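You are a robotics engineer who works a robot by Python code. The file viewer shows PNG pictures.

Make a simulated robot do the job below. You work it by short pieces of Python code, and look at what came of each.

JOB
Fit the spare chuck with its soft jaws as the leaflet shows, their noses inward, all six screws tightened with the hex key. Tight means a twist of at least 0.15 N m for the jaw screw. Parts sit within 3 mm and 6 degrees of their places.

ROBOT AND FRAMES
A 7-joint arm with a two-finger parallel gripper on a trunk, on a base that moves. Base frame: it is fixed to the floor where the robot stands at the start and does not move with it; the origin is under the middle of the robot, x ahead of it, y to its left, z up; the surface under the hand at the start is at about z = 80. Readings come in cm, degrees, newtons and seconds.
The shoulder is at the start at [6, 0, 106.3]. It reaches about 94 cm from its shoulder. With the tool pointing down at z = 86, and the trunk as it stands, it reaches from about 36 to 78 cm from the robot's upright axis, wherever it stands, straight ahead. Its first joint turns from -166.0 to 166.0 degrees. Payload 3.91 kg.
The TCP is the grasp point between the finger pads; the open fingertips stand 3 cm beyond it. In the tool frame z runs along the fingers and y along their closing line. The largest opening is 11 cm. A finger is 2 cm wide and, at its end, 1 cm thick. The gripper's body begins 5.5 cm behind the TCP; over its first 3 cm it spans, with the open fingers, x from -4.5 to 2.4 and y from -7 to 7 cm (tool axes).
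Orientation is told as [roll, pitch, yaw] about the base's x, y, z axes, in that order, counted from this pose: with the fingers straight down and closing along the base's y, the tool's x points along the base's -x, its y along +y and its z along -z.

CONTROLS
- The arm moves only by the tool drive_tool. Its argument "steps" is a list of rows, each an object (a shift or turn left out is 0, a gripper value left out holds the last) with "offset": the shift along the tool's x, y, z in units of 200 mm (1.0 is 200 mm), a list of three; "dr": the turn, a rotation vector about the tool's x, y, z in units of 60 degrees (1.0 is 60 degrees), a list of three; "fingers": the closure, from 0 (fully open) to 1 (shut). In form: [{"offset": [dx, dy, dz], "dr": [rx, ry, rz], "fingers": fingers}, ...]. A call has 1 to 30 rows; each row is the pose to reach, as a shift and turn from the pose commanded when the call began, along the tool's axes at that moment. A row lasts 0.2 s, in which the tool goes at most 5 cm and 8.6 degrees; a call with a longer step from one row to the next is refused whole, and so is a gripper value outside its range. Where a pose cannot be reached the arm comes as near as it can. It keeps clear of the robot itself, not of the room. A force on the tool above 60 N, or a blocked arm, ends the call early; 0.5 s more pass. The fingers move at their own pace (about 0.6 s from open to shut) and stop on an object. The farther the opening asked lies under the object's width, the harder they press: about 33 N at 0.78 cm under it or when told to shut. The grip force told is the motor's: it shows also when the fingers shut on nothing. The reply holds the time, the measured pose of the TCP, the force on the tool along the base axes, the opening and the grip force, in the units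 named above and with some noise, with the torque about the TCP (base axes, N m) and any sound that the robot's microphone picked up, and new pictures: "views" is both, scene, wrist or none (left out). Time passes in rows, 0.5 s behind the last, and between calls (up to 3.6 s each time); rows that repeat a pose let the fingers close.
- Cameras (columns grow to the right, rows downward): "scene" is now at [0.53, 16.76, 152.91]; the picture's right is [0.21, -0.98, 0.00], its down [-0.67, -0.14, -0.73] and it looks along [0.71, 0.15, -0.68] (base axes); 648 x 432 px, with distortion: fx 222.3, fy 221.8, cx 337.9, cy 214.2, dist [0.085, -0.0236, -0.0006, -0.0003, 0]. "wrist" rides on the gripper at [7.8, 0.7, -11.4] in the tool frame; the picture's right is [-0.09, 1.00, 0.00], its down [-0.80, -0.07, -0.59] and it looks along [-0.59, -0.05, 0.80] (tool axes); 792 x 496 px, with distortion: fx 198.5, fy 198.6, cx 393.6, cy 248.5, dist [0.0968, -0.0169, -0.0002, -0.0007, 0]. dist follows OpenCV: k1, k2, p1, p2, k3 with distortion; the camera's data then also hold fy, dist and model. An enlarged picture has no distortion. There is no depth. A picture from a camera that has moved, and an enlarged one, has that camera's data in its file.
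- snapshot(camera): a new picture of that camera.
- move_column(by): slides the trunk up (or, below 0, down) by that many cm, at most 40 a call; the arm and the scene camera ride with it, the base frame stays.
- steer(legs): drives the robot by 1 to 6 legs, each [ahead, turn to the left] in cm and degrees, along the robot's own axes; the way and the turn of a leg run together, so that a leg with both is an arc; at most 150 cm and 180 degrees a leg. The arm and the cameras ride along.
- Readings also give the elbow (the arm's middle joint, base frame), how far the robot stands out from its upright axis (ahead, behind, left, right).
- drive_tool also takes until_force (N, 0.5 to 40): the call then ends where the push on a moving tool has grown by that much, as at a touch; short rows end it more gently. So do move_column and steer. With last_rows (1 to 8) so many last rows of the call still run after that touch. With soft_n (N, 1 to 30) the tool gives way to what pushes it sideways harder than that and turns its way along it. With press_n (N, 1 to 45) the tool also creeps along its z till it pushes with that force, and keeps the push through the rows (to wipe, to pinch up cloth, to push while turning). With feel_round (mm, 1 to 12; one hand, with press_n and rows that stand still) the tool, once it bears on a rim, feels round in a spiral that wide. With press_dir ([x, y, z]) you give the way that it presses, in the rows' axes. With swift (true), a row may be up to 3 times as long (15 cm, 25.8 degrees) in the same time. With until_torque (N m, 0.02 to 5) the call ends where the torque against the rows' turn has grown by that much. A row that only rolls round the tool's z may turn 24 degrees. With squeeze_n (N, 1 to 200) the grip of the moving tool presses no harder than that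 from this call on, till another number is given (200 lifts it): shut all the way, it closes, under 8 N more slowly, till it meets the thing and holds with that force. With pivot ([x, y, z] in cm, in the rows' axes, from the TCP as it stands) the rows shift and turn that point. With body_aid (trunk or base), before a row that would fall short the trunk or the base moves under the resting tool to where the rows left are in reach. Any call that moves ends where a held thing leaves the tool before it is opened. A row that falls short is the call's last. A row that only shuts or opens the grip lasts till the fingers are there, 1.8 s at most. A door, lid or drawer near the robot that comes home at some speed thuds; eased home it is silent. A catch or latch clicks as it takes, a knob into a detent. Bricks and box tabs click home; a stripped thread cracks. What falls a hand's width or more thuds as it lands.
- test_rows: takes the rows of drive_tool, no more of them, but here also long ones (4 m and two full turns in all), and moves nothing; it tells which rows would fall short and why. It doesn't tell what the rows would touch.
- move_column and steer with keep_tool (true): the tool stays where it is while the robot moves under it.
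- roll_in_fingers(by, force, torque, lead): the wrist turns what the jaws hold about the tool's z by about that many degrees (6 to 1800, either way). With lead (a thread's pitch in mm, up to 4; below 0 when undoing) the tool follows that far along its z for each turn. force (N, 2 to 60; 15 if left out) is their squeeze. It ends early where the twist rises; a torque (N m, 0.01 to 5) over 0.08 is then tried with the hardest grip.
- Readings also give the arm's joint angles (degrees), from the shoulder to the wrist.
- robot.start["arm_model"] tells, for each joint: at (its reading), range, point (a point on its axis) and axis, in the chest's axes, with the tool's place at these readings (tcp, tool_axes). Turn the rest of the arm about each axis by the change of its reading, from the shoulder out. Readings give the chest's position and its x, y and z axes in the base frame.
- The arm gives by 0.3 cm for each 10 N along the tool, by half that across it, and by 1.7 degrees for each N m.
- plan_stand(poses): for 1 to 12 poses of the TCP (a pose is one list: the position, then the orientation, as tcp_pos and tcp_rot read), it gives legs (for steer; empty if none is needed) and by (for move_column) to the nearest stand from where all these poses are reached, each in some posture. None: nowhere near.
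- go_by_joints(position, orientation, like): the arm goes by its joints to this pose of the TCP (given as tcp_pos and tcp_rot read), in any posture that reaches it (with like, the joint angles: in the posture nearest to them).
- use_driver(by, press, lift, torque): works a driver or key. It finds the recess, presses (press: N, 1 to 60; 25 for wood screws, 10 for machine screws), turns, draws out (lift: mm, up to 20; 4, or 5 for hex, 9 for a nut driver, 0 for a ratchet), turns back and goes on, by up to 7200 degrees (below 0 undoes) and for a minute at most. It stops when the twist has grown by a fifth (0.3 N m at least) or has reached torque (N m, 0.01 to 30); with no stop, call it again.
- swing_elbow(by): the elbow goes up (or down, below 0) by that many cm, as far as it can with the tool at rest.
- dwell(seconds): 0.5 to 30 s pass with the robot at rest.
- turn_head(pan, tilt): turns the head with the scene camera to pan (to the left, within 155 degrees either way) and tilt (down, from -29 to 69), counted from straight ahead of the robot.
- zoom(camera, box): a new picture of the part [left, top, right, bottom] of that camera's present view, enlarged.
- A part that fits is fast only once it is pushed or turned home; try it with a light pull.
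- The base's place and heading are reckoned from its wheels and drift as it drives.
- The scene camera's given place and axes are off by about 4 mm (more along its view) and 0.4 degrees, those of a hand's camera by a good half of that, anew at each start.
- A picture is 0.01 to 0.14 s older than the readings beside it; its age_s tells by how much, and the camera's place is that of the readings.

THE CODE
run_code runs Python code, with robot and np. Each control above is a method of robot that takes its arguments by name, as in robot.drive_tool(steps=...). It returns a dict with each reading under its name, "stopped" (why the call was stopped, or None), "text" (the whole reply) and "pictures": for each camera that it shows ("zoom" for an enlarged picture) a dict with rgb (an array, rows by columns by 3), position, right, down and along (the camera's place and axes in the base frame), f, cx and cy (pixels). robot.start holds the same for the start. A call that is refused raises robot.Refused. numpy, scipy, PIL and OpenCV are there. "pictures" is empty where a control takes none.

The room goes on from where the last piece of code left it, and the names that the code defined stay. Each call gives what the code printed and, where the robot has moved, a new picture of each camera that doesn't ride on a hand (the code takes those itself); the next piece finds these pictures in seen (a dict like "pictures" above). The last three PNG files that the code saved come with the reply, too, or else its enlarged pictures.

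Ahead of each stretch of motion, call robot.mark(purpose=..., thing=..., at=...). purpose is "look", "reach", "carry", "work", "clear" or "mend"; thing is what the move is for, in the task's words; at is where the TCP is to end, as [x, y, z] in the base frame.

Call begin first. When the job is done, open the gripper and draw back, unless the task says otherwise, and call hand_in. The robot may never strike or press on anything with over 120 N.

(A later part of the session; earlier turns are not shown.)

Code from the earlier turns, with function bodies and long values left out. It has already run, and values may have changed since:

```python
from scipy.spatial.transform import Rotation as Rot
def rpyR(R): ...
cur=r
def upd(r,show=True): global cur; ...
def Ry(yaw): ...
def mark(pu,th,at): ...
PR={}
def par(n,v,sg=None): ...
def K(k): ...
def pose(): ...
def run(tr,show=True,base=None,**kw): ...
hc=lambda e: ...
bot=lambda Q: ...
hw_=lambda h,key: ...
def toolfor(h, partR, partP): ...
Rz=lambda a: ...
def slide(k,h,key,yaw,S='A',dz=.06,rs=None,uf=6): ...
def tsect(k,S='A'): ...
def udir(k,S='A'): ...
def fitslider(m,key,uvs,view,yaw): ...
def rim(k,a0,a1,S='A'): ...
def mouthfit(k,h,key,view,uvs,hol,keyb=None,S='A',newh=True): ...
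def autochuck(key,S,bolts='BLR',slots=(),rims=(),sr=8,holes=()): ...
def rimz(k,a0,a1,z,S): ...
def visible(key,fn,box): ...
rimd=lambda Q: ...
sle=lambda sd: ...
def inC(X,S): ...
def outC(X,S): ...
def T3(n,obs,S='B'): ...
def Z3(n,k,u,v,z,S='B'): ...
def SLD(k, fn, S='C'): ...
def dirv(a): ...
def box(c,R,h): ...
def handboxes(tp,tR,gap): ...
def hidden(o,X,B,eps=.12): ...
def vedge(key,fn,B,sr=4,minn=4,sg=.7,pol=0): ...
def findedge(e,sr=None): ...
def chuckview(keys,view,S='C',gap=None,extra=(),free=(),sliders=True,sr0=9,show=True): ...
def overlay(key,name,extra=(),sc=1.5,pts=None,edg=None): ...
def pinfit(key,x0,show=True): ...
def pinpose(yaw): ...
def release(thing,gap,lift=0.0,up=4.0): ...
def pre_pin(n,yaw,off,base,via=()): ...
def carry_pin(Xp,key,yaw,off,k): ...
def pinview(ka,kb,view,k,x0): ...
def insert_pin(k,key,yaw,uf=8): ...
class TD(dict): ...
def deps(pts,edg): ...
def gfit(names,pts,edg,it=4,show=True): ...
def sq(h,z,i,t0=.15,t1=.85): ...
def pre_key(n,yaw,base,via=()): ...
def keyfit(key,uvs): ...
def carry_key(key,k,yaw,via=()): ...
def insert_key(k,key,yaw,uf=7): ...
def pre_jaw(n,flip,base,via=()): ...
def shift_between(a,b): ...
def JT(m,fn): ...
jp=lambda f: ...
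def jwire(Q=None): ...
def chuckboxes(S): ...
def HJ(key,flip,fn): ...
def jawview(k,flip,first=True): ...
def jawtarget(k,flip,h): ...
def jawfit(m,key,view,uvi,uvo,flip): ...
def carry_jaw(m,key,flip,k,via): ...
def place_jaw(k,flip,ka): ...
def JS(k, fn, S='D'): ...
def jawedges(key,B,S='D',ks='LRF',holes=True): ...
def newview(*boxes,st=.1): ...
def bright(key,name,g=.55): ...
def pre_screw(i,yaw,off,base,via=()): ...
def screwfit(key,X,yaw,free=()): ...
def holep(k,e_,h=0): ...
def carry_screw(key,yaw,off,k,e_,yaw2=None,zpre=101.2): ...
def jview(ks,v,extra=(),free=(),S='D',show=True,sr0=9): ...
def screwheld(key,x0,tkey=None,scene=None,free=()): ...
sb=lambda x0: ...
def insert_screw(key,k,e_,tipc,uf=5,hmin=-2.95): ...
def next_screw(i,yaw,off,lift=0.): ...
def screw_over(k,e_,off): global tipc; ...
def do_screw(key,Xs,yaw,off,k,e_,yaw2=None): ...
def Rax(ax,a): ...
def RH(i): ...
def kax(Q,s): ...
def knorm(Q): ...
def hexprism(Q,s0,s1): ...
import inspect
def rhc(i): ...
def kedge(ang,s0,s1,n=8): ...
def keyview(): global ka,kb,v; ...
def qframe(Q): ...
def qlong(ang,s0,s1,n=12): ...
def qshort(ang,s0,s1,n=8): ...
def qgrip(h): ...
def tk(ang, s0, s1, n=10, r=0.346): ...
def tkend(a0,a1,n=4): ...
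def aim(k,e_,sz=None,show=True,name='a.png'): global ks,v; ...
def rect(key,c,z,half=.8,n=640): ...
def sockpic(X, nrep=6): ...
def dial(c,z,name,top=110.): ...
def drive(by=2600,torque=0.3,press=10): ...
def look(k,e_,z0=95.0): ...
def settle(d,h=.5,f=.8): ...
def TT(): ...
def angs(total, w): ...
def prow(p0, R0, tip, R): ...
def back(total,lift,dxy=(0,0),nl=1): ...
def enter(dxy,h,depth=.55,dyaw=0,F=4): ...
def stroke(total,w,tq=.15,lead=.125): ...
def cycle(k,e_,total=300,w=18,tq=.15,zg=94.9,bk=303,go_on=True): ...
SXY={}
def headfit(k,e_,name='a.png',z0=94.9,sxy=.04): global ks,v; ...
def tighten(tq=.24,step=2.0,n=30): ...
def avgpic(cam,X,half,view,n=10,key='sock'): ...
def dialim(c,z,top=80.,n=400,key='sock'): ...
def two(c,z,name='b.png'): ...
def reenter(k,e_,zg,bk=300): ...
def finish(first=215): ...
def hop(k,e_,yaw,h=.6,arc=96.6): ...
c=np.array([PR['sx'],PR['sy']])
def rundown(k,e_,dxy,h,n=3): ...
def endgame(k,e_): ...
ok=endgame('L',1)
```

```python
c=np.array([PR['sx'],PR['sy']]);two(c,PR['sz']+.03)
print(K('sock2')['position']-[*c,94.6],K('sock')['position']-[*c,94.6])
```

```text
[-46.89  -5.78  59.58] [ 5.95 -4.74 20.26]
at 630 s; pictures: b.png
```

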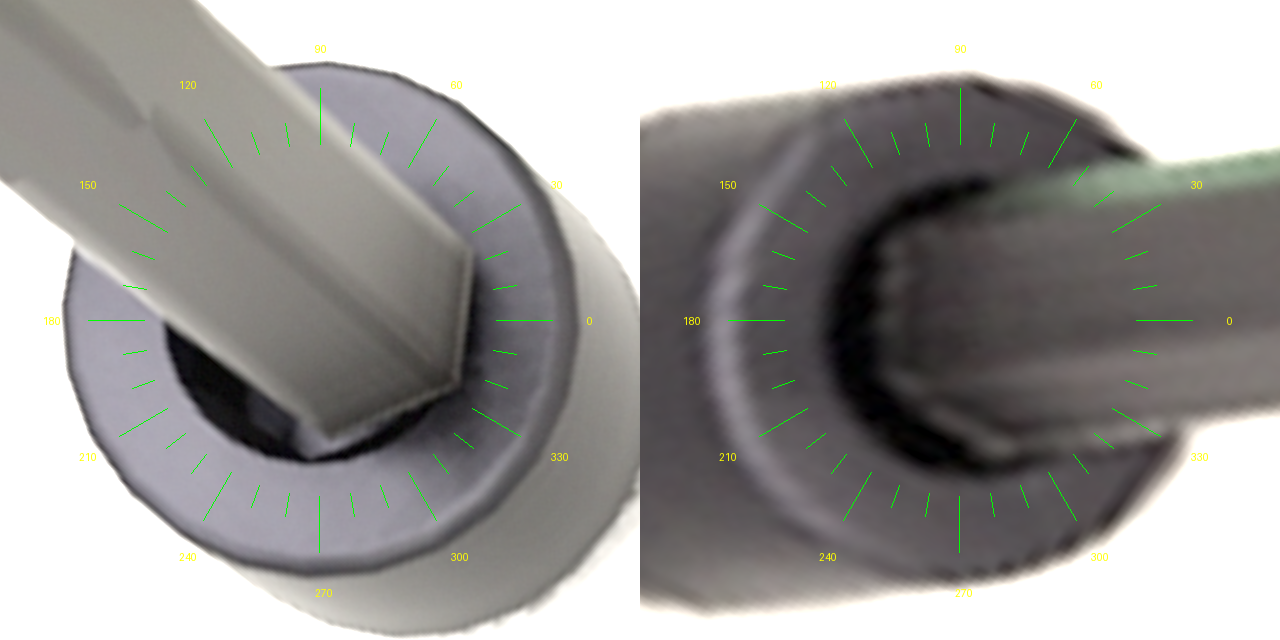

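```python
par('tz',8.90,.08)
mark('mend','jaw screw',pose()[0]+[-.07,-.02,-.4])
p0,R0=pose();t0=p0+R0@TT()
rows=[prow(p0,R0,t0+np.array(x),R0) for x in ([-.04,-.015,.04],[-.07,-.025,.02],[-.07,-.025,-.14],[-.07,-.025,-.3],[-.07,-.025,-.45])]
r=upd(robot.drive_tool(steps=rows,pivot=[float(x) for x in TT()],until_force=4))
d=headfit('L',1,z0=94.58,name='b.png')
if d[2]<-.22:
    mark('work','jaw screw',pose()[0])
    ok=finish();print(ok)
    d=headfit('L',1,z0=94.55)
```

```text
t 631.6 pos [73.36, 42.5, 103.05] rot [0.2, -0.2, 143.6] F [-0.9, 1.9, 0.7] T [0.1, -0.1, 0.03] gap 0.51 gf 33.1 q [-45.8, 22.0, -6.5, 110.0, 3.3, 48.3, -120.2] chz 110.24 STOP: None
  >> joints allow a turn about the tool's z of: [340.0, -110.0]
fit rms 0.57 n 26 tip-head [-0.05  0.01 -0.34] head-hole [ 0.05 -0.  ] head top above jaw 0.809 rot [  0.36  -0.32 143.39]
t 637.9 pos [73.59, 42.12, 103.03] rot [0.4, 0.1, -71.2] F [1.4, 2.5, 0.1] T [0.24, -0.13, -0.01] gap 0.51 gf 32.6 q [-82.1, 31.9, -54.6, 110.7, 32.4, 53.8, 68.5] chz 110.22 STOP: None
  >> joints allow a turn about the tool's z of: [130.0, -320.0]
turned 214.8 tip moved [-0.01  0.03 -0.18]
t 639.7 pos [73.65, 42.2, 102.93] rot [0.1, -0.2, -104.1] F [-0.4, -1.1, 0.4] T [0.0, -0.01, -0.01] gap 0.52 gf 32.7 q [-86.8, 36.4, -62.3, 110.4, 38.5, 57.2, 96.6] chz 110.24 STOP: stopped in row 7: the torque grew by the amount asked; the commanded pose is now the measured one
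  >> joints allow a turn about the tool's z of: [100.0, -360.0] | stopped in row 7: the torque grew by the amount asked; the commanded pose is now the measured one
turned 32.9 tip moved [-0.01  0.03 -0.15]
t 641.9 pos [73.39, 42.28, 103.03] rot [0.1, 0.0, -115.0] F [0.3, 0.2, 0.8] T [-0.04, 0.05, 0.09] gap 0.52 gf 33.3 q [-88.1, 37.6, -64.5, 110.5, 40.4, 58.2, 105.8] chz 110.25 STOP: stopped in row 6: the torque grew by the amount asked; the commanded pose is now the measured one
  >> joints allow a turn about the tool's z of: [90.0, -360.0] | stopped in row 6: the torque grew by the amount asked; the commanded pose is now the measured one
turned 10.9
True
fit rms 0.33 n 26 tip-head [-0.04 -0.02 -0.36] head-hole [ 0.04 -0.05] head top above jaw 0.791 rot [   0.16    0.13 -114.75]
at 642 s; pictures: scene, b.png, a.png
```

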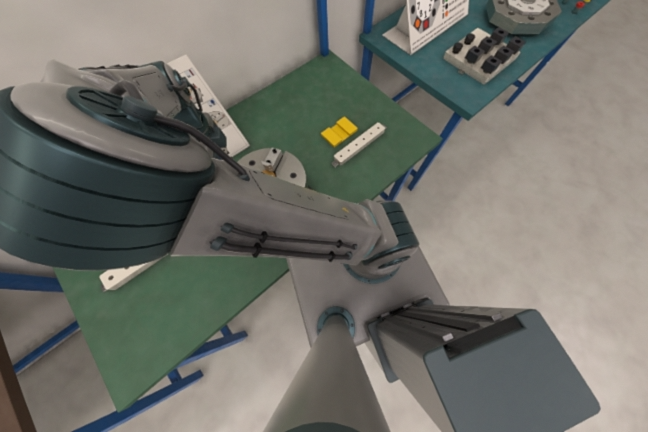

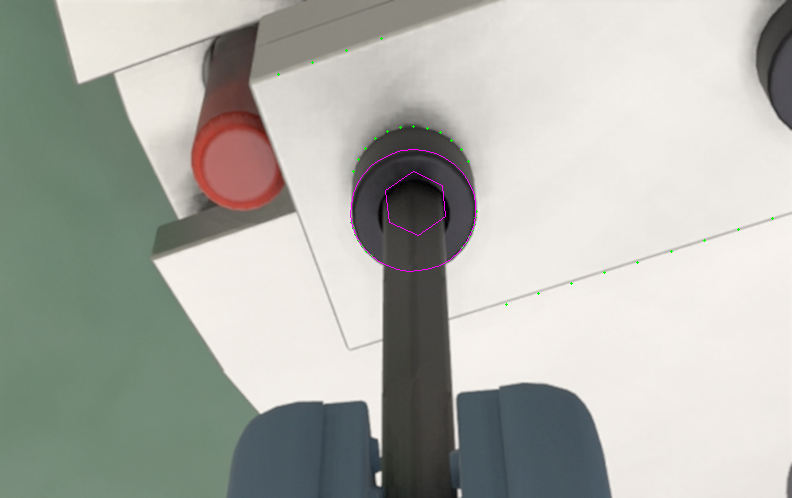

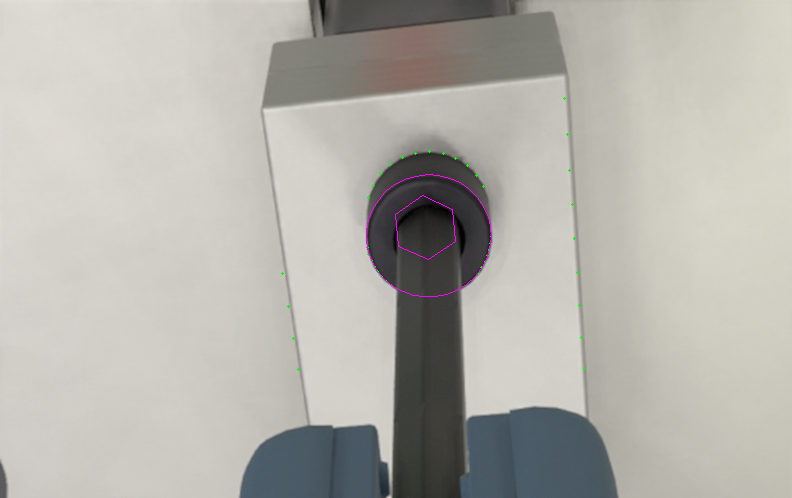

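```python
par('tx',.27,.03);par('ty',.055,.03);par('tz',8.88,.08)
hop('F',-1,187.5,arc=97.0)
d=headfit('F',-1,z0=95.03)
c=np.array([PR['sx'],PR['sy']]);two(c,PR['sz']+.03)
print(K('sock2')['position']-[*c,95.05],K('sock')['position']-[*c,95.05])
```

```text
rows 27 min z 96.08380581641
t 647.6 pos [65.9, 34.1, 104.38] rot [0.1, -0.1, -172.2] F [-1.1, -0.4, -0.1] T [0.0, -0.03, -0.02] gap 0.51 gf 33.7 q [-47.0, 8.1, -14.2, 128.3, 2.7, 44.0, -170.9] chz 110.34 STOP: None
  >> joints allow a turn about the tool's z of: [360.0, 0.0]
fit rms 0.36 n 20 tip-head [-0.03  0.04  0.6 ] head-hole [-0.16  0.01] head top above jaw 1.27 rot [   0.22   -0.04 -172.28]
[-39.32   2.6   59.18] [ 7.45  0.7  20.85]
at 648 s; pictures: scene, a.png, b.png
```

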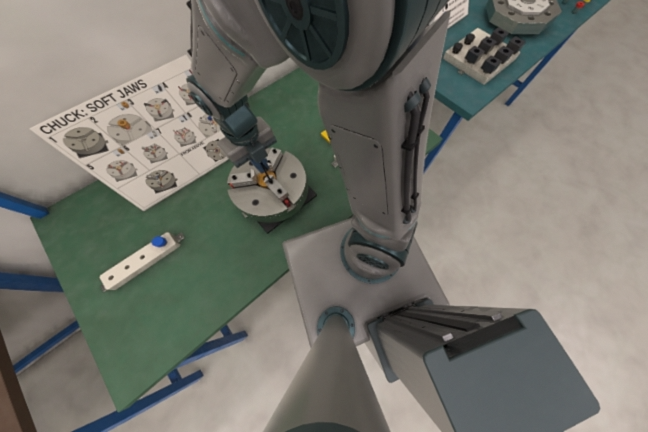

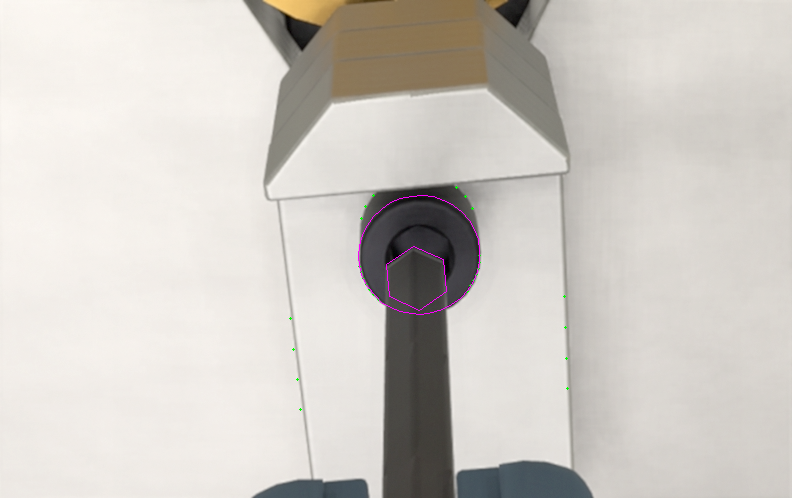

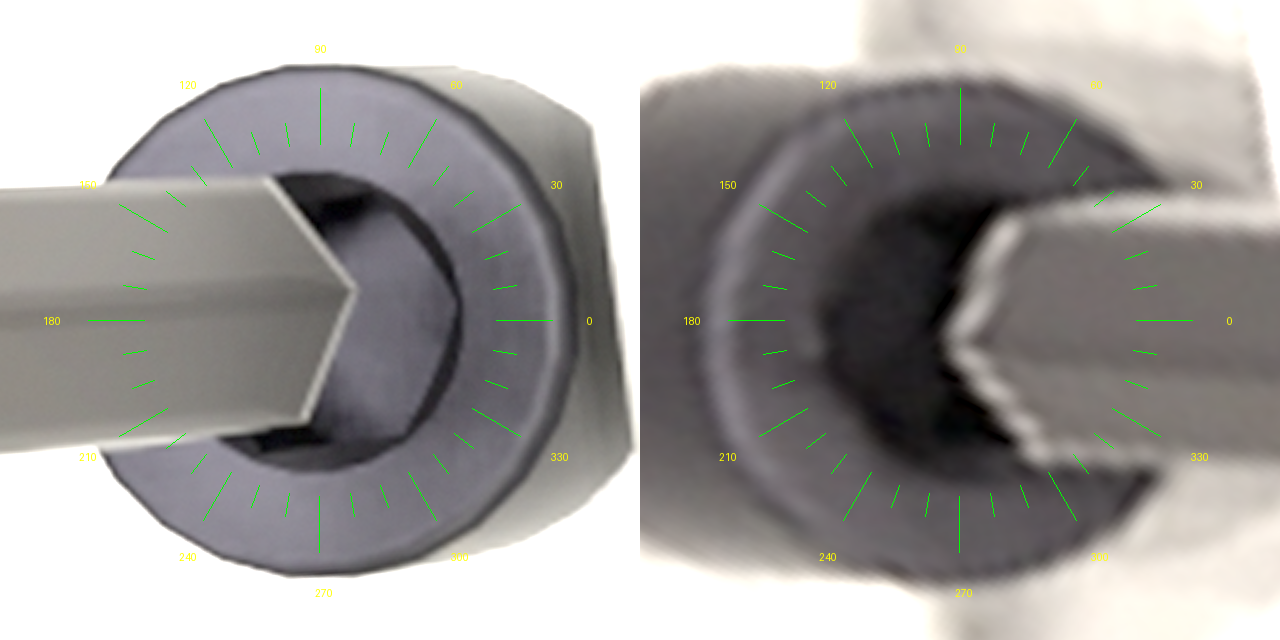

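```python
SXY[('F',-1)]=c.copy()
def reenter(k,e_,zg,bk=303):
    back(bk,.74,nl=2)
    d=headfit(k,e_,z0=zg,name='b.png')
    dxy=-d[:2]*.6 if np.linalg.norm(d[:2])>.04 else (0,0)
    enter(dxy,max(.2,min(d[2],.45)),depth=.55)
    d=headfit(k,e_,z0=zg,name='b.png')
    if d[2]>-.22: print('NOT IN');return False
    return True
def rundown(k,e_,dxy,h,n=4):
    mark('work','jaw screw',pose()[0]+[0,0,-h-.85])
    enter(dxy,h,depth=.55)
    d=headfit(k,e_,z0=95.03,name='b.png')
    if d[2]>-.22: print('NOT IN');return False
    stroke(303,18)
    for i in range(1,n):
        if cur['stopped']: return False
        if not reenter(k,e_,95.03-.104*i): return False
        stroke(303,18,.13)
    headfit(k,e_,z0=95.03-.104*n);return not cur['stopped']
ok=rundown('F',-1,(.02,-.03),.55);print(ok)
```

```text
t 649.6 pos [65.86, 33.99, 103.42] rot [0.2, -0.1, -172.2] F [0.8, -0.5, 0.7] T [-0.04, -0.03, 0.01] gap 0.51 gf 33.3 q [-46.7, 9.2, -14.0, 128.9, 3.0, 42.3, -171.3] chz 110.34 STOP: stopped in row 6: the force on the tool changed by as much as was asked; the commanded pose now lies on the row's line, as far along as the tool got
  >> joints allow a turn about the tool's z of: [360.0, 0.0] | stopped in row 6: the force on the tool changed by as much as was asked; the commanded pose now lies on the row's line, as far along as the tool got
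tip moved [ 0.11 -0.   -1.09] depth below head top 0.54
fit rms 0.72 n 22 tip-head [ 0.01  0.   -0.43] head-hole [-0.15 -0.01] head top above jaw 1.26 rot [   0.22   -0.   -172.32]
t 653.9 pos [66.09, 33.96, 103.34] rot [0.1, -0.2, -115.1] F [1.5, -0.6, -0.2] T [-0.04, -0.09, 0.0] gap 0.51 gf 32.8 q [-92.2, 19.8, -67.0, 128.8, 25.2, 46.1, 109.1] chz 110.36 STOP: None
  >> joints allow a turn about the tool's z of: [100.0, -300.0]
turned 302.9 tip moved [-0.05  0.04  0.02]
t 657.6 pos [66.04, 34.06, 103.96] rot [-0.1, -0.4, -172.1] F [-0.6, -0.4, -0.6] T [0.0, -0.02, 0.01] gap 0.51 gf 33.5 q [-47.1, 8.8, -14.6, 128.2, 3.6, 43.7, -172.2] chz 110.37 STOP: None
  >> joints allow a turn about the tool's z of: [360.0, 0.0]
fit rms 0.47 n 20 tip-head [0.03 0.11 0.35] head-hole [-0.09  0.01] head top above jaw 1.111 rot [  -0.14   -0.28 -172.14]
t 659.6 pos [65.97, 34.1, 103.22] rot [-0.2, -0.2, -172.3] F [-1.0, -0.6, 0.6] T [-0.02, -0.06, -0.01] gap 0.51 gf 32.9 q [-46.8, 9.5, -14.5, 128.7, 3.9, 42.4, -172.4] chz 110.37 STOP: stopped in row 6: the force on the tool changed by as much as was asked; the commanded pose now lies on the row's line, as far along as the tool got
  >> joints allow a turn about the tool's z of: [360.0, 0.0] | stopped in row 6: the force on the tool changed by as much as was asked; the commanded pose now lies on the row's line, as far along as the tool got
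tip moved [ 0.06 -0.14 -0.84] depth below head top 0.49
fit rms 0.45 n 21 tip-head [ 0.03 -0.   -0.36] head-hole [-0.09  0.01] head top above jaw 1.098 rot [  -0.14   -0.32 -172.31]
t 663.7 pos [66.05, 33.74, 103.17] rot [-0.3, 0.3, -115.0] F [0.8, 1.8, 0.0] T [0.12, -0.11, 0.0] gap 0.51 gf 33.5 q [-92.2, 20.3, -68.0, 129.0, 27.1, 46.4, 106.9] chz 110.33 STOP: None
  >> joints allow a turn about the tool's z of: [100.0, -300.0]
turned 302.7 tip moved [-0.15  0.06 -0.05]
t 667.6 pos [65.88, 34.17, 103.89] rot [0.2, 0.0, -172.2] F [-0.3, 0.3, -0.7] T [0.0, 0.0, 0.03] gap 0.52 gf 33.1 q [-47.9, 8.6, -15.2, 128.7, 3.1, 43.1, -171.4] chz 110.34 STOP: None
  >> joints allow a turn about the tool's z of: [360.0, 0.0]
fit rms 0.93 n 20 tip-head [-0.02  0.02  0.44] head-hole [-0.13 -0.01] head top above jaw 0.934 rot [   0.2     0.04 -172.16]
t 669.0 pos [65.97, 34.15, 103.73] rot [0.2, 0.0, -172.1] F [0.4, -0.4, 1.2] T [-0.01, 0.01, 0.0] gap 0.52 gf 32.9 q [-47.8, 8.9, -15.1, 128.9, 3.1, 42.6, -171.5] chz 110.34 STOP: stopped in row 4: the force on the tool changed by as much as was asked; the commanded pose now lies on the row's line, as far along as the tool got
  >> joints allow a turn about the tool's z of: [360.0, 0.0] | stopped in row 4: the force on the tool changed by as much as was asked; the commanded pose now lies on the row's line, as far along as the tool got
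tip moved [ 0.03 -0.09 -0.15] depth below head top -0.28
fit rms 0.71 n 19 tip-head [-0.05  0.    0.17] head-hole [-0.12 -0.  ] head top above jaw 0.957 rot [   0.27    0.07 -172.13]
NOT IN
False
at 669 s; pictures: scene, b.png
```

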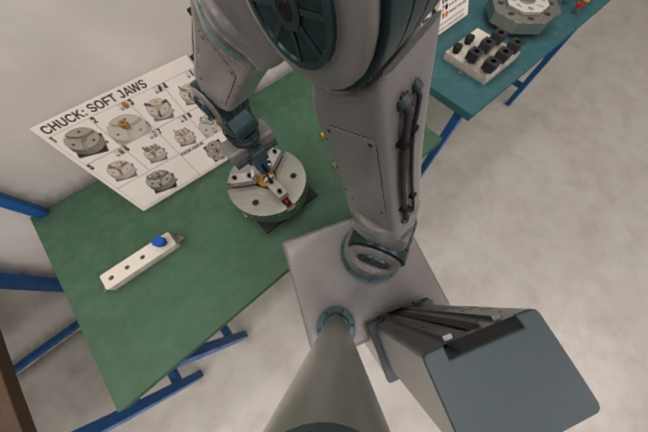

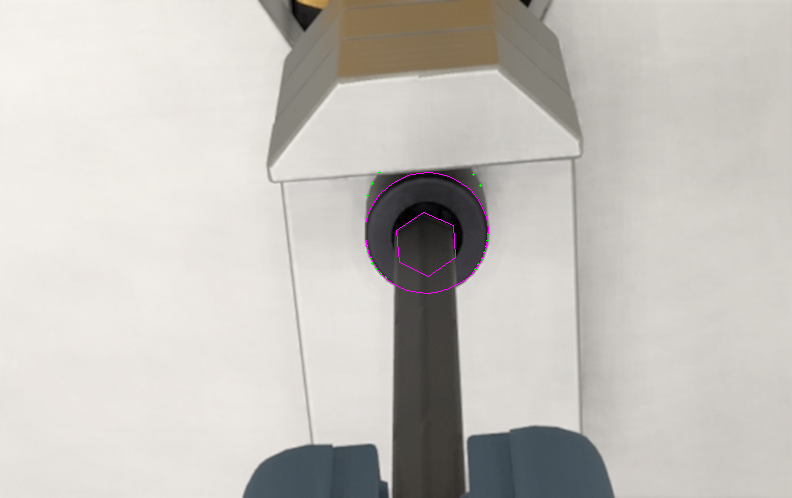

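```python
c=np.array([PR['sx'],PR['sy']]);two(c,PR['sz']+.03)
```

```text
at 669 s; pictures: b.png
```

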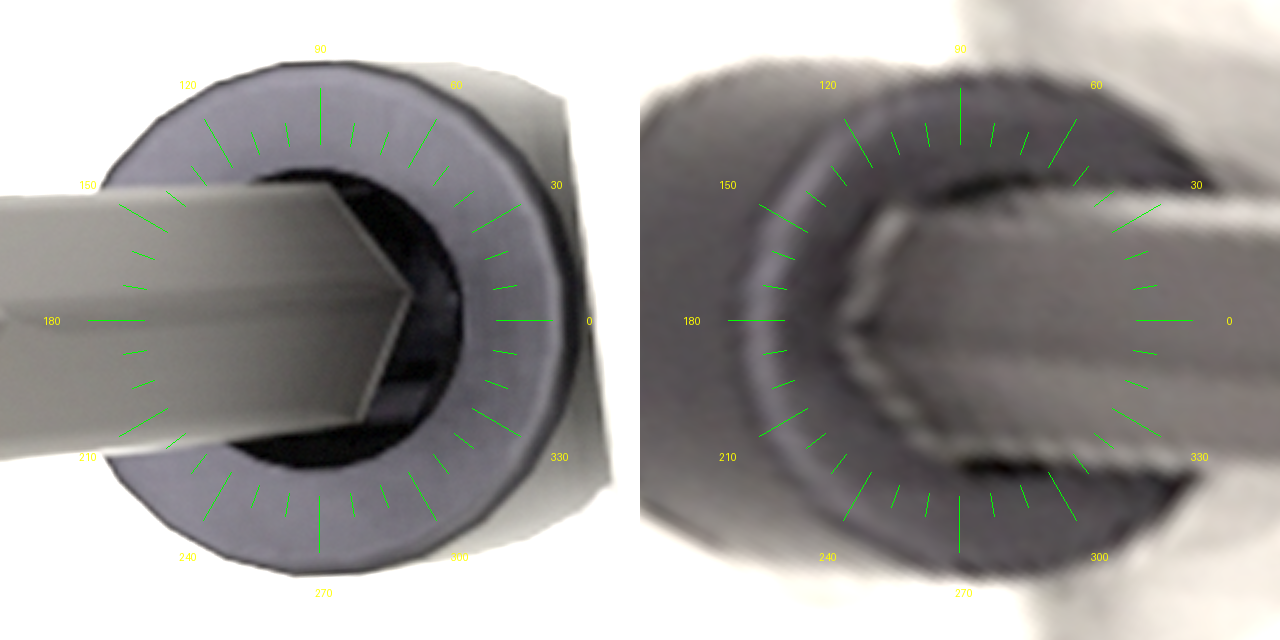

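```python
src=inspect.getsource(headfit).replace("par('sz',z0,.3)","par('sz',z0,SZS)");SZS=.03;exec(src)
def slidein(dx,dy):
    mark('mend','jaw screw',pose()[0]+[dx,dy,-.4])
    p0,R0=pose();t0=p0+R0@TT()
    rows=[prow(p0,R0,t0+np.array(x),R0) for x in ([dx*.6,dy*.6,.04],[dx,dy,.02],[dx,dy,-.14],[dx,dy,-.3],[dx,dy,-.45])]
    return upd(robot.drive_tool(steps=rows,pivot=[float(x) for x in TT()],until_force=4))
slidein(.075,-.02)
d=headfit('F',-1,z0=94.83,name='b.png')
if d[2]<-.22:
    mark('work','jaw screw',pose()[0]+[0,0,-.3])
    stroke(303,18,.13)
    if not cur['stopped'] and reenter('F',-1,94.73):
        stroke(303,18,.13)
        d=headfit('F',-1,z0=94.62)
```

```text
t 670.4 pos [65.94, 34.1, 103.26] rot [0.2, 0.0, -172.1] F [0.1, -0.3, -0.9] T [0.0, 0.03, 0.03] gap 0.52 gf 33.0 q [-47.6, 9.6, -15.0, 129.0, 3.4, 41.9, -171.8] chz 110.34 STOP: None
  >> joints allow a turn about the tool's z of: [360.0, 0.0]
fit rms 0.43 n 18 tip-head [ 0.01 -0.02 -0.37] head-hole [-0.08  0.01] head top above jaw 1.042 rot [   0.29    0.02 -172.11]
t 674.6 pos [66.12, 33.84, 103.17] rot [-0.1, -0.4, -115.0] F [-0.4, 0.0, 1.0] T [0.0, 0.03, 0.01] gap 0.52 gf 33.2 q [-94.4, 23.2, -71.1, 128.7, 30.0, 47.8, 104.2] chz 110.34 STOP: None
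  >> joints allow a turn about the tool's z of: [100.0, -300.0]
turned 302.9 tip moved [-0.05  0.06 -0.08]
t 678.5 pos [66.02, 34.01, 103.82] rot [0.0, 0.1, -172.3] F [0.1, -0.1, 0.4] T [0.0, -0.04, -0.01] gap 0.52 gf 33.0 q [-48.3, 8.8, -16.1, 128.7, 3.8, 42.8, -172.3] chz 110.36 STOP: None
  >> joints allow a turn about the tool's z of: [360.0, 0.0]
fit rms 0.35 n 18 tip-head [ 0.01 -0.09  0.35] head-hole [-0.06  0.01] head top above jaw 0.934 rot [  -0.04    0.11 -172.29]
t 680.5 pos [66.04, 34.07, 103.09] rot [-0.2, 0.1, -172.2] F [-0.4, 0.2, 0.3] T [-0.04, 0.01, -0.03] gap 0.52 gf 32.9 q [-48.2, 9.7, -15.8, 129.1, 4.1, 41.5, -172.6] chz 110.36 STOP: stopped in row 6: the force on the tool changed by as much as was asked; the commanded pose now lies on the row's line, as far along as the tool got
  >> joints allow a turn about the tool's z of: [360.0, 0.0] | stopped in row 6: the force on the tool changed by as much as was asked; the commanded pose now lies on the row's line, as far along as the tool got
tip moved [ 0.05  0.13 -0.73] depth below head top 0.39
fit rms 0.55 n 19 tip-head [ 0.   -0.02 -0.4 ] head-hole [-0.05  0.01] head top above jaw 0.938 rot [  -0.01    0.07 -172.15]
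t 684.7 pos [66.09, 33.99, 102.96] rot [0.2, 0.1, -115.1] F [0.5, 0.8, 0.2] T [0.03, -0.03, 0.02] gap 0.52 gf 33.0 q [-95.2, 24.3, -72.5, 129.2, 32.0, 47.7, 102.2] chz 110.42 STOP: None
  >> joints allow a turn about the tool's z of: [100.0, -300.0]
turned 302.9 tip moved [-0.01  0.01  0.01]
fit rms 0.32 n 22 tip-head [ 0.02 -0.03 -0.4 ] head-hole [-0.01  0.02] head top above jaw 0.823 rot [   0.02   -0.27 -114.64]
at 685 s; pictures: scene, b.png, a.png
```

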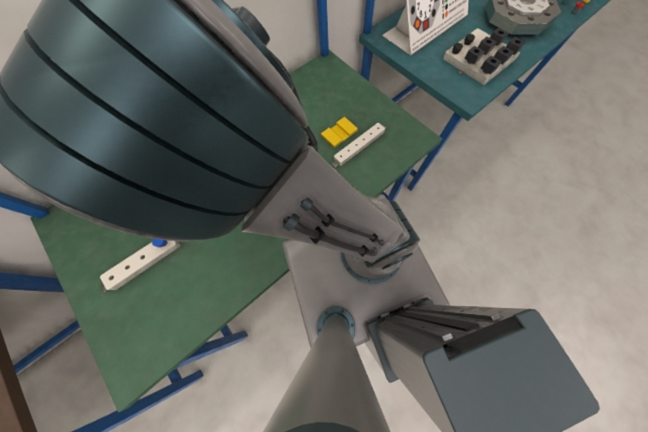

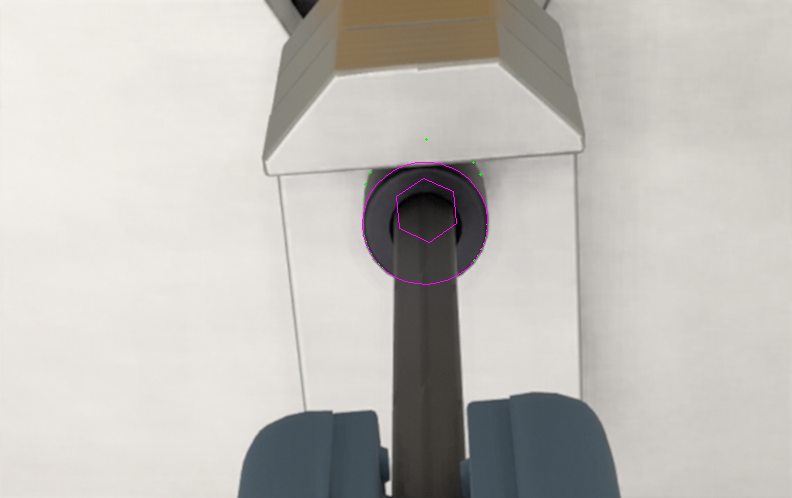

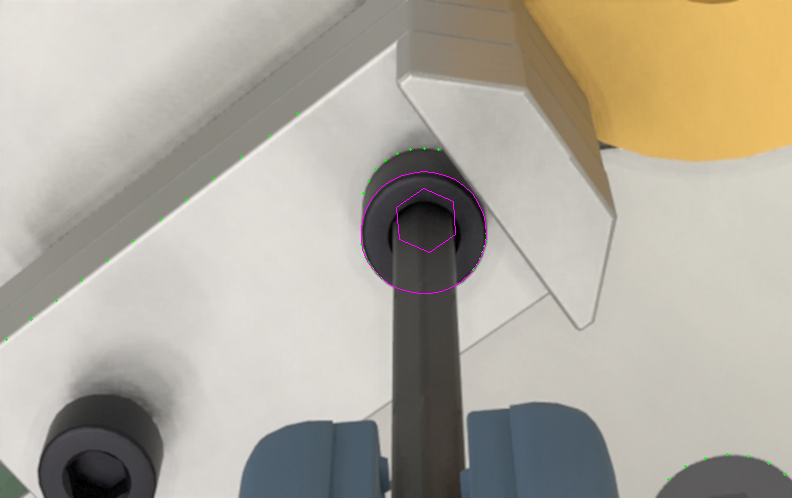

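```python
SXY[('F',-1)]=np.array([PR['sx'],PR['sy']])
def last():
    p0,R0=pose();y0=cur['tcp_rot'][2]
    A=np.cumsum([7,13,16,16,16,16,16,15,14,13,12,10,9,8]+[7]*16)
    rows=[{'offset':[0,0,float(min(a,245)/360*.125/20)],'dr':[0,0,float(a/60)]} for a in A]
    r=upd(robot.drive_tool(steps=rows,pivot=[float(x) for x in TT()],until_torque=.10))
    print('turned',(y0-r['tcp_rot'][2]+20)%360-20,'of',A[-1])
    if not r['stopped']: print('no seat yet');return False
    return bool(tighten()['stopped'])
if reenter('F',-1,94.62):
    ok=last();print(ok)
    d=headfit('F',-1,z0=94.55)
```

```text
t 688.5 pos [65.94, 34.09, 103.7] rot [0.1, 0.0, -172.3] F [-0.1, 0.4, 0.2] T [0.01, 0.0, -0.02] gap 0.52 gf 33.0 q [-49.0, 9.1, -16.5, 128.7, 3.7, 42.7, -172.0] chz 110.4 STOP: None
  >> joints allow a turn about the tool's z of: [360.0, 0.0]
fit rms 0.36 n 18 tip-head [-0.05  0.    0.28] head-hole [-0.04  0.  ] head top above jaw 0.85 rot [   0.14   -0.05 -172.23]
t 690.0 pos [65.92, 34.17, 102.99] rot [0.2, -0.1, -172.3] F [-0.5, -0.1, 2.4] T [-0.05, 0.0, 0.02] gap 0.52 gf 33.8 q [-48.8, 10.0, -16.4, 129.1, 4.0, 41.5, -172.3] chz 110.4 STOP: None
  >> joints allow a turn about the tool's z of: [360.0, 0.0]
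tip moved [-0.03  0.01 -0.68] depth below head top 0.4
fit rms 0.44 n 18 tip-head [ 0.01 -0.02 -0.39] head-hole [-0.05  0.01] head top above jaw 0.843 rot [   0.24   -0.   -172.25]
t 695.3 pos [66.35, 33.82, 102.96] rot [0.3, 0.1, -55.1] F [-0.5, 0.4, 0.2] T [0.01, -0.01, 0.04] gap 0.52 gf 32.8 q [-83.6, 16.6, -56.9, 128.9, 20.7, 43.5, 53.5] chz 110.42 STOP: stopped in row 25: the torque grew by the amount asked; the commanded pose is now the measured one
  >> joints allow a turn about the tool's z of: [160.0, -240.0] | stopped in row 25: the torque grew by the amount asked; the commanded pose is now the measured one
turned 242.79999999999995 of 293
t 697.8 pos [66.29, 33.66, 102.91] rot [0.3, 0.9, -67.6] F [-0.4, 0.9, 1.4] T [0.0, -0.01, 0.13] gap 0.57 gf 33.1 q [-85.1, 17.2, -59.3, 129.1, 22.7, 44.0, 63.6] chz 110.42 STOP: stopped in row 7: the torque grew by the amount asked; the commanded pose is now the measured one
  >> joints allow a turn about the tool's z of: [150.0, -250.0] | stopped in row 7: the torque grew by the amount asked; the commanded pose is now the measured one
turned 12.5
True
fit rms 0.34 n 26 tip-head [-0.01 -0.01 -0.43] head-hole [0.02 0.  ] head top above jaw 0.782 rot [  0.2    0.47 -67.73]
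at 698 s; pictures: scene, b.png, a.png
```

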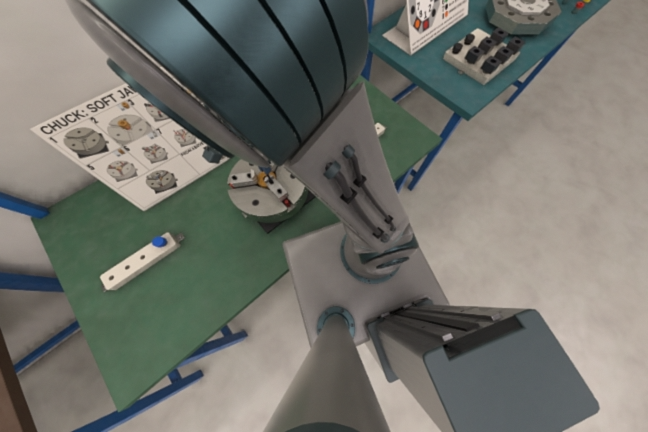

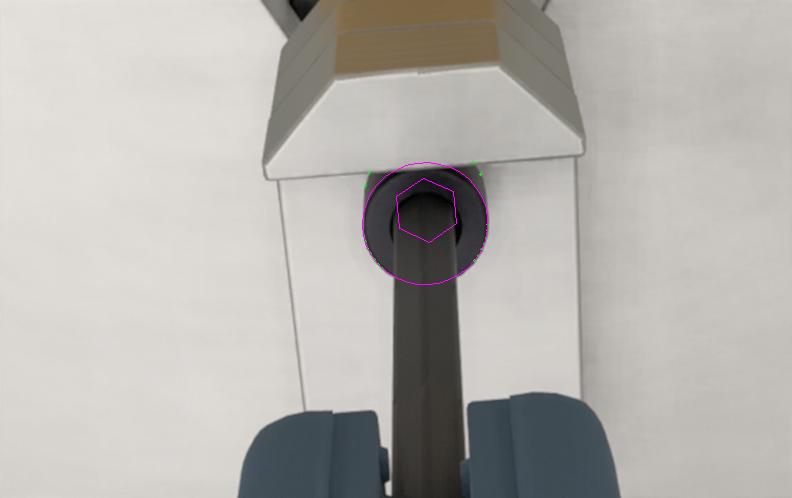

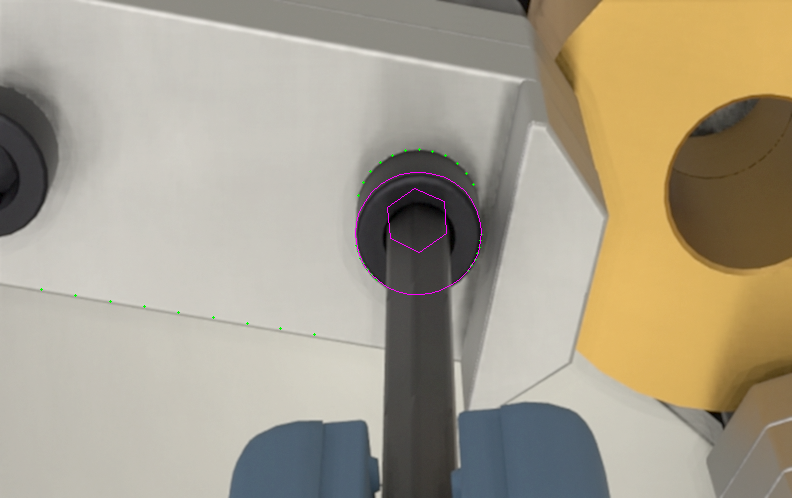

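```python
SXY[('F',1)]=holep('F',1)[:2]+[0,.01]
hop('F',1,187.3)
d=headfit('F',1,z0=95.04)
c=np.array([PR['sx'],PR['sy']]);two(c,PR['sz']+.03)
print(K('sock2')['position']-[*c,95.05],K('sock')['position']-[*c,95.05])
```

```text
rows 24 min z 95.87147051359896
t 703.0 pos [61.51, 33.59, 104.37] rot [0.4, 0.3, -172.5] F [0.0, -0.5, 0.4] T [0.0, -0.03, 0.0] gap 0.56 gf 33.1 q [-59.0, 2.3, -23.6, 135.6, 0.8, 42.1, -167.0] chz 110.42 STOP: None
  >> joints allow a turn about the tool's z of: [340.0, 0.0]
fit rms 0.28 n 26 tip-head [-0.07 -0.04  0.67] head-hole [-0.02  0.08] head top above jaw 1.268 rot [   0.22    0.15 -172.59]
[-35.1    3.07  59.3 ] [ 7.34  0.57 20.94]
at 703 s; pictures: scene, a.png, b.png
```

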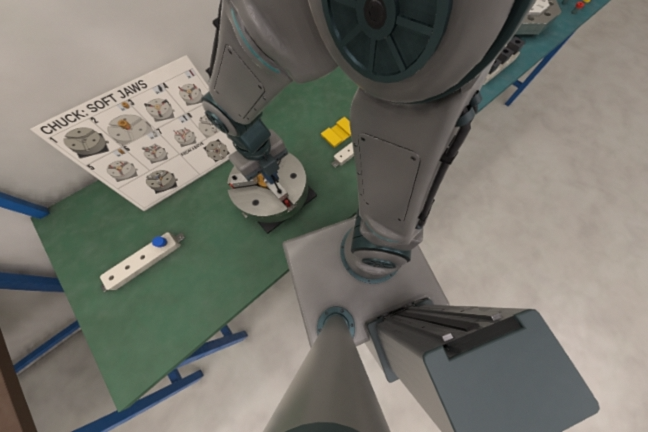

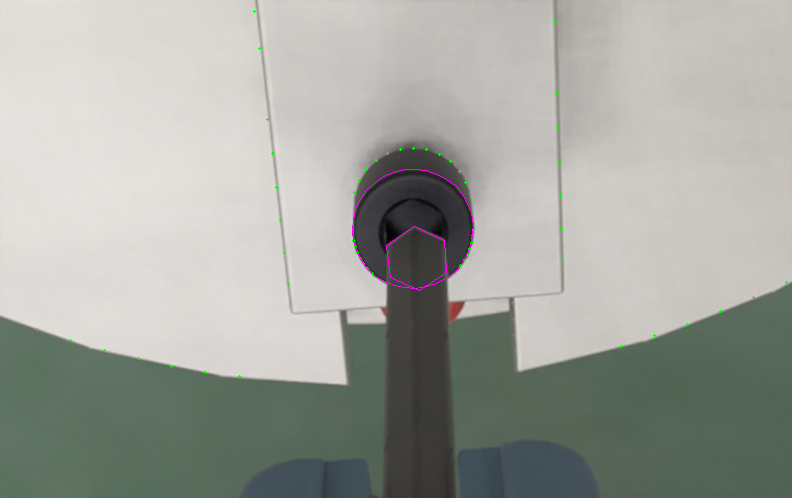

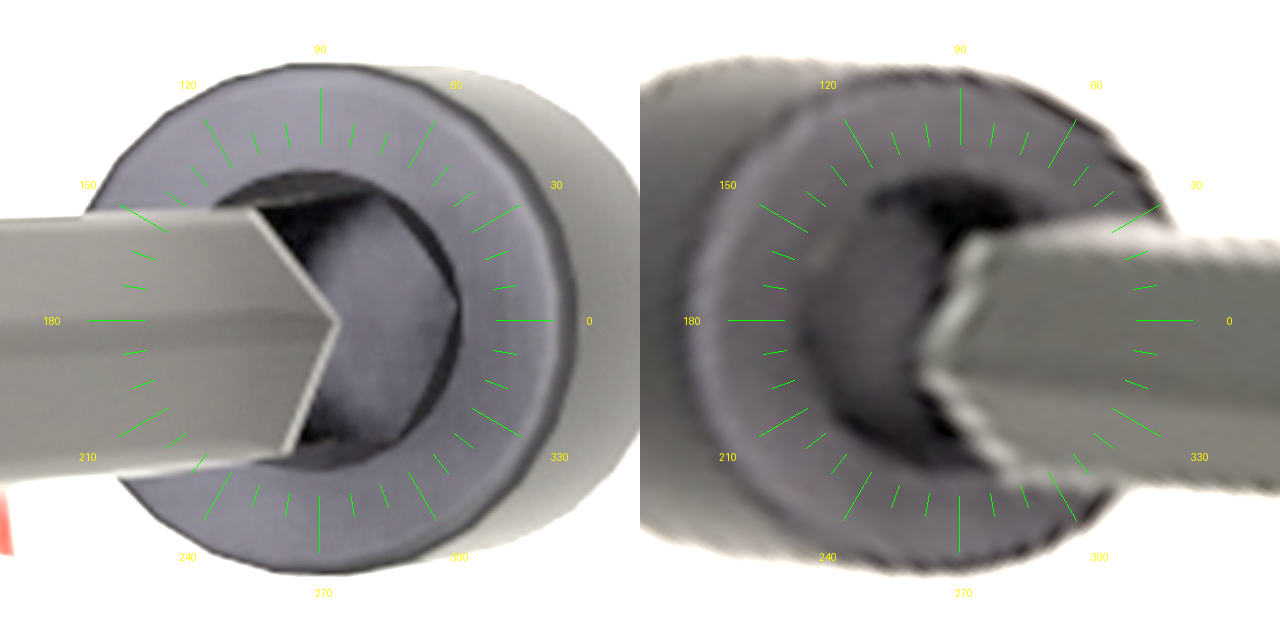

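```python
SXY[('F',1)]=c.copy()
ok=rundown('F',1,(.05,.03),.6);print(ok)
```

```text
t 704.5 pos [61.44, 33.6, 103.46] rot [0.4, 0.3, -172.5] F [0.9, -1.5, 1.1] T [-0.03, -0.04, 0.02] gap 0.56 gf 32.5 q [-58.7, 3.8, -23.5, 136.2, 1.6, 40.1, -167.8] chz 110.43 STOP: None
  >> joints allow a turn about the tool's z of: [360.0, 0.0]
tip moved [-0.1   0.03 -1.14] depth below head top 0.54
fit rms 0.33 n 26 tip-head [-0.01 -0.   -0.4 ] head-hole [-0.04  0.08] head top above jaw 1.26 rot [   0.29    0.26 -172.63]
t 708.8 pos [61.71, 33.45, 103.38] rot [0.3, -0.1, -115.8] F [-1.2, -1.2, 4.8] T [-0.09, 0.06, 0.02] gap 0.56 gf 33.3 q [-84.5, 6.0, -51.3, 136.0, 6.6, 40.4, 129.9] chz 110.41 STOP: None
  >> joints allow a turn about the tool's z of: [110.0, -300.0]
turned 303.3 tip moved [ 0.12  0.02 -0.04]
t 712.8 pos [61.62, 33.5, 103.95] rot [-0.2, 0.0, -172.5] F [-0.4, 0.8, -0.7] T [-0.02, 0.0, 0.0] gap 0.56 gf 33.4 q [-52.7, 3.0, -17.9, 135.7, 1.7, 41.3, -168.3] chz 110.41 STOP: None
  >> joints allow a turn about the tool's z of: [360.0, 0.0]
fit rms 0.33 n 25 tip-head [0.01 0.02 0.24] head-hole [-0.05  0.07] head top above jaw 1.153 rot [  -0.2    -0.02 -172.77]
t 714.3 pos [61.52, 33.51, 103.29] rot [-0.2, 0.0, -172.6] F [-0.7, -0.6, 0.0] T [-0.1, 0.03, 0.0] gap 0.56 gf 32.9 q [-52.5, 3.9, -17.8, 136.1, 2.1, 40.1, -168.5] chz 110.41 STOP: None
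  >> joints allow a turn about the tool's z of: [360.0, 0.0]
tip moved [ 0.13 -0.   -0.63] depth below head top 0.38
fit rms 0.43 n 25 tip-head [-0.02 -0.01 -0.41] head-hole [-0.03  0.08] head top above jaw 1.157 rot [  -0.24   -0.09 -172.76]
t 718.5 pos [61.66, 33.28, 103.14] rot [-0.1, 0.0, -115.5] F [-0.3, 0.7, 0.0] T [-0.01, 0.0, -0.01] gap 0.56 gf 33.1 q [-70.5, 5.0, -37.1, 136.0, 4.9, 40.2, 131.0] chz 110.42 STOP: None
  >> joints allow a turn about the tool's z of: [40.0, -300.0]
turned 302.9 tip moved [ 0.03 -0.12 -0.14]
t 722.5 pos [61.69, 33.56, 103.88] rot [0.0, -0.1, -172.6] F [0.0, -0.4, -0.6] T [0.0, -0.01, 0.01] gap 0.56 gf 32.9 q [-49.9, 3.2, -15.0, 135.7, 1.3, 41.2, -167.6] chz 110.44 STOP: None
  >> joints allow a turn about the tool's z of: [340.0, 0.0]
fit rms 0.31 n 25 tip-head [ 0.03 -0.04  0.29] head-hole [-0.03  0.08] head top above jaw 1.05 rot [  -0.04   -0.07 -172.74]
t 724.5 pos [61.57, 33.51, 103.2] rot [0.1, -0.2, -172.6] F [-0.4, -0.9, 0.1] T [-0.03, 0.03, 0.0] gap 0.56 gf 33.2 q [-49.8, 4.1, -14.8, 136.2, 1.5, 40.0, -167.9] chz 110.44 STOP: stopped in row 6: the force on the tool changed by as much as was asked; the commanded pose now lies on the row's line, as far along as the tool got
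  >> joints allow a turn about the tool's z of: [340.0, 0.0] | stopped in row 6: the force on the tool changed by as much as was asked; the commanded pose now lies on the row's line, as far along as the tool got
tip moved [-0.14 -0.   -0.78] depth below head top 0.49
fit rms 0.33 n 25 tip-head [-0.03 -0.01 -0.41] head-hole [-0.03  0.08] head top above jaw 1.052 rot [  -0.01   -0.13 -172.67]
t 728.9 pos [61.69, 33.39, 103.12] rot [0.0, 0.0, -115.3] F [-0.5, -1.9, 1.5] T [-0.08, 0.0, 0.04] gap 0.56 gf 33.2 q [-68.7, 5.0, -34.9, 136.1, 4.4, 40.0, 131.5] chz 110.43 STOP: None
  >> joints allow a turn about the tool's z of: [40.0, -300.0]
turned 302.7 tip moved [ 0.05  0.02 -0.1 ]
t 732.6 pos [61.73, 33.59, 103.85] rot [-0.1, 0.0, -172.7] F [0.3, -0.2, 0.3] T [0.03, 0.0, 0.0] gap 0.56 gf 32.9 q [-43.4, 3.4, -8.3, 135.6, 1.0, 41.1, -167.2] chz 110.42 STOP: None
  >> joints allow a turn about the tool's z of: [340.0, 0.0]
fit rms 0.32 n 26 tip-head [0.06 0.06 0.26] head-hole [-0.03  0.07] head top above jaw 0.946 rot [  -0.19   -0.18 -172.99]
t 734.0 pos [61.68, 33.66, 103.55] rot [-0.1, -0.1, -172.3] F [0.4, -0.1, -0.2] T [-0.01, 0.06, -0.01] gap 0.56 gf 33.1 q [-43.3, 3.6, -8.3, 135.8, 1.0, 40.8, -167.7] chz 110.42 STOP: stopped in row 5: the force on the tool changed by as much as was asked; the commanded pose now lies on the row's line, as far along as the tool got
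  >> joints allow a turn about the tool's z of: [340.0, 0.0] | stopped in row 5: the force on the tool changed by as much as was asked; the commanded pose now lies on the row's line, as far along as the tool got
tip moved [-0.14  0.01 -0.28] depth below head top 0.01
fit rms 0.41 n 26 tip-head [0.   0.02 0.06] head-hole [-0.03  0.08] head top above jaw 0.954 rot [  -0.21   -0.22 -172.45]
NOT IN
False
at 734 s; pictures: scene, b.png
```

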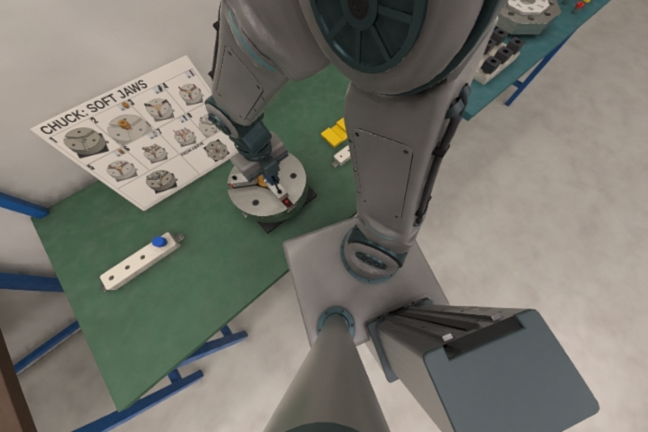

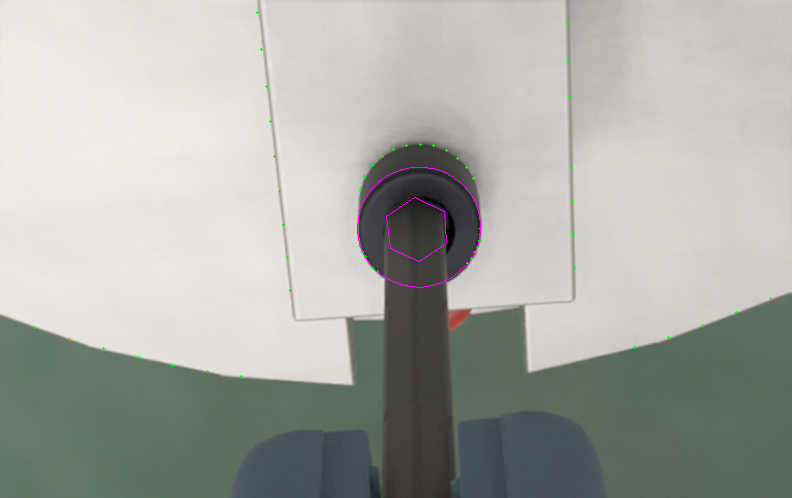

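```python
c=np.array([PR['sx'],PR['sy']]);two(c,PR['sz']+.03)
```

```text
at 734 s; pictures: b.png
```

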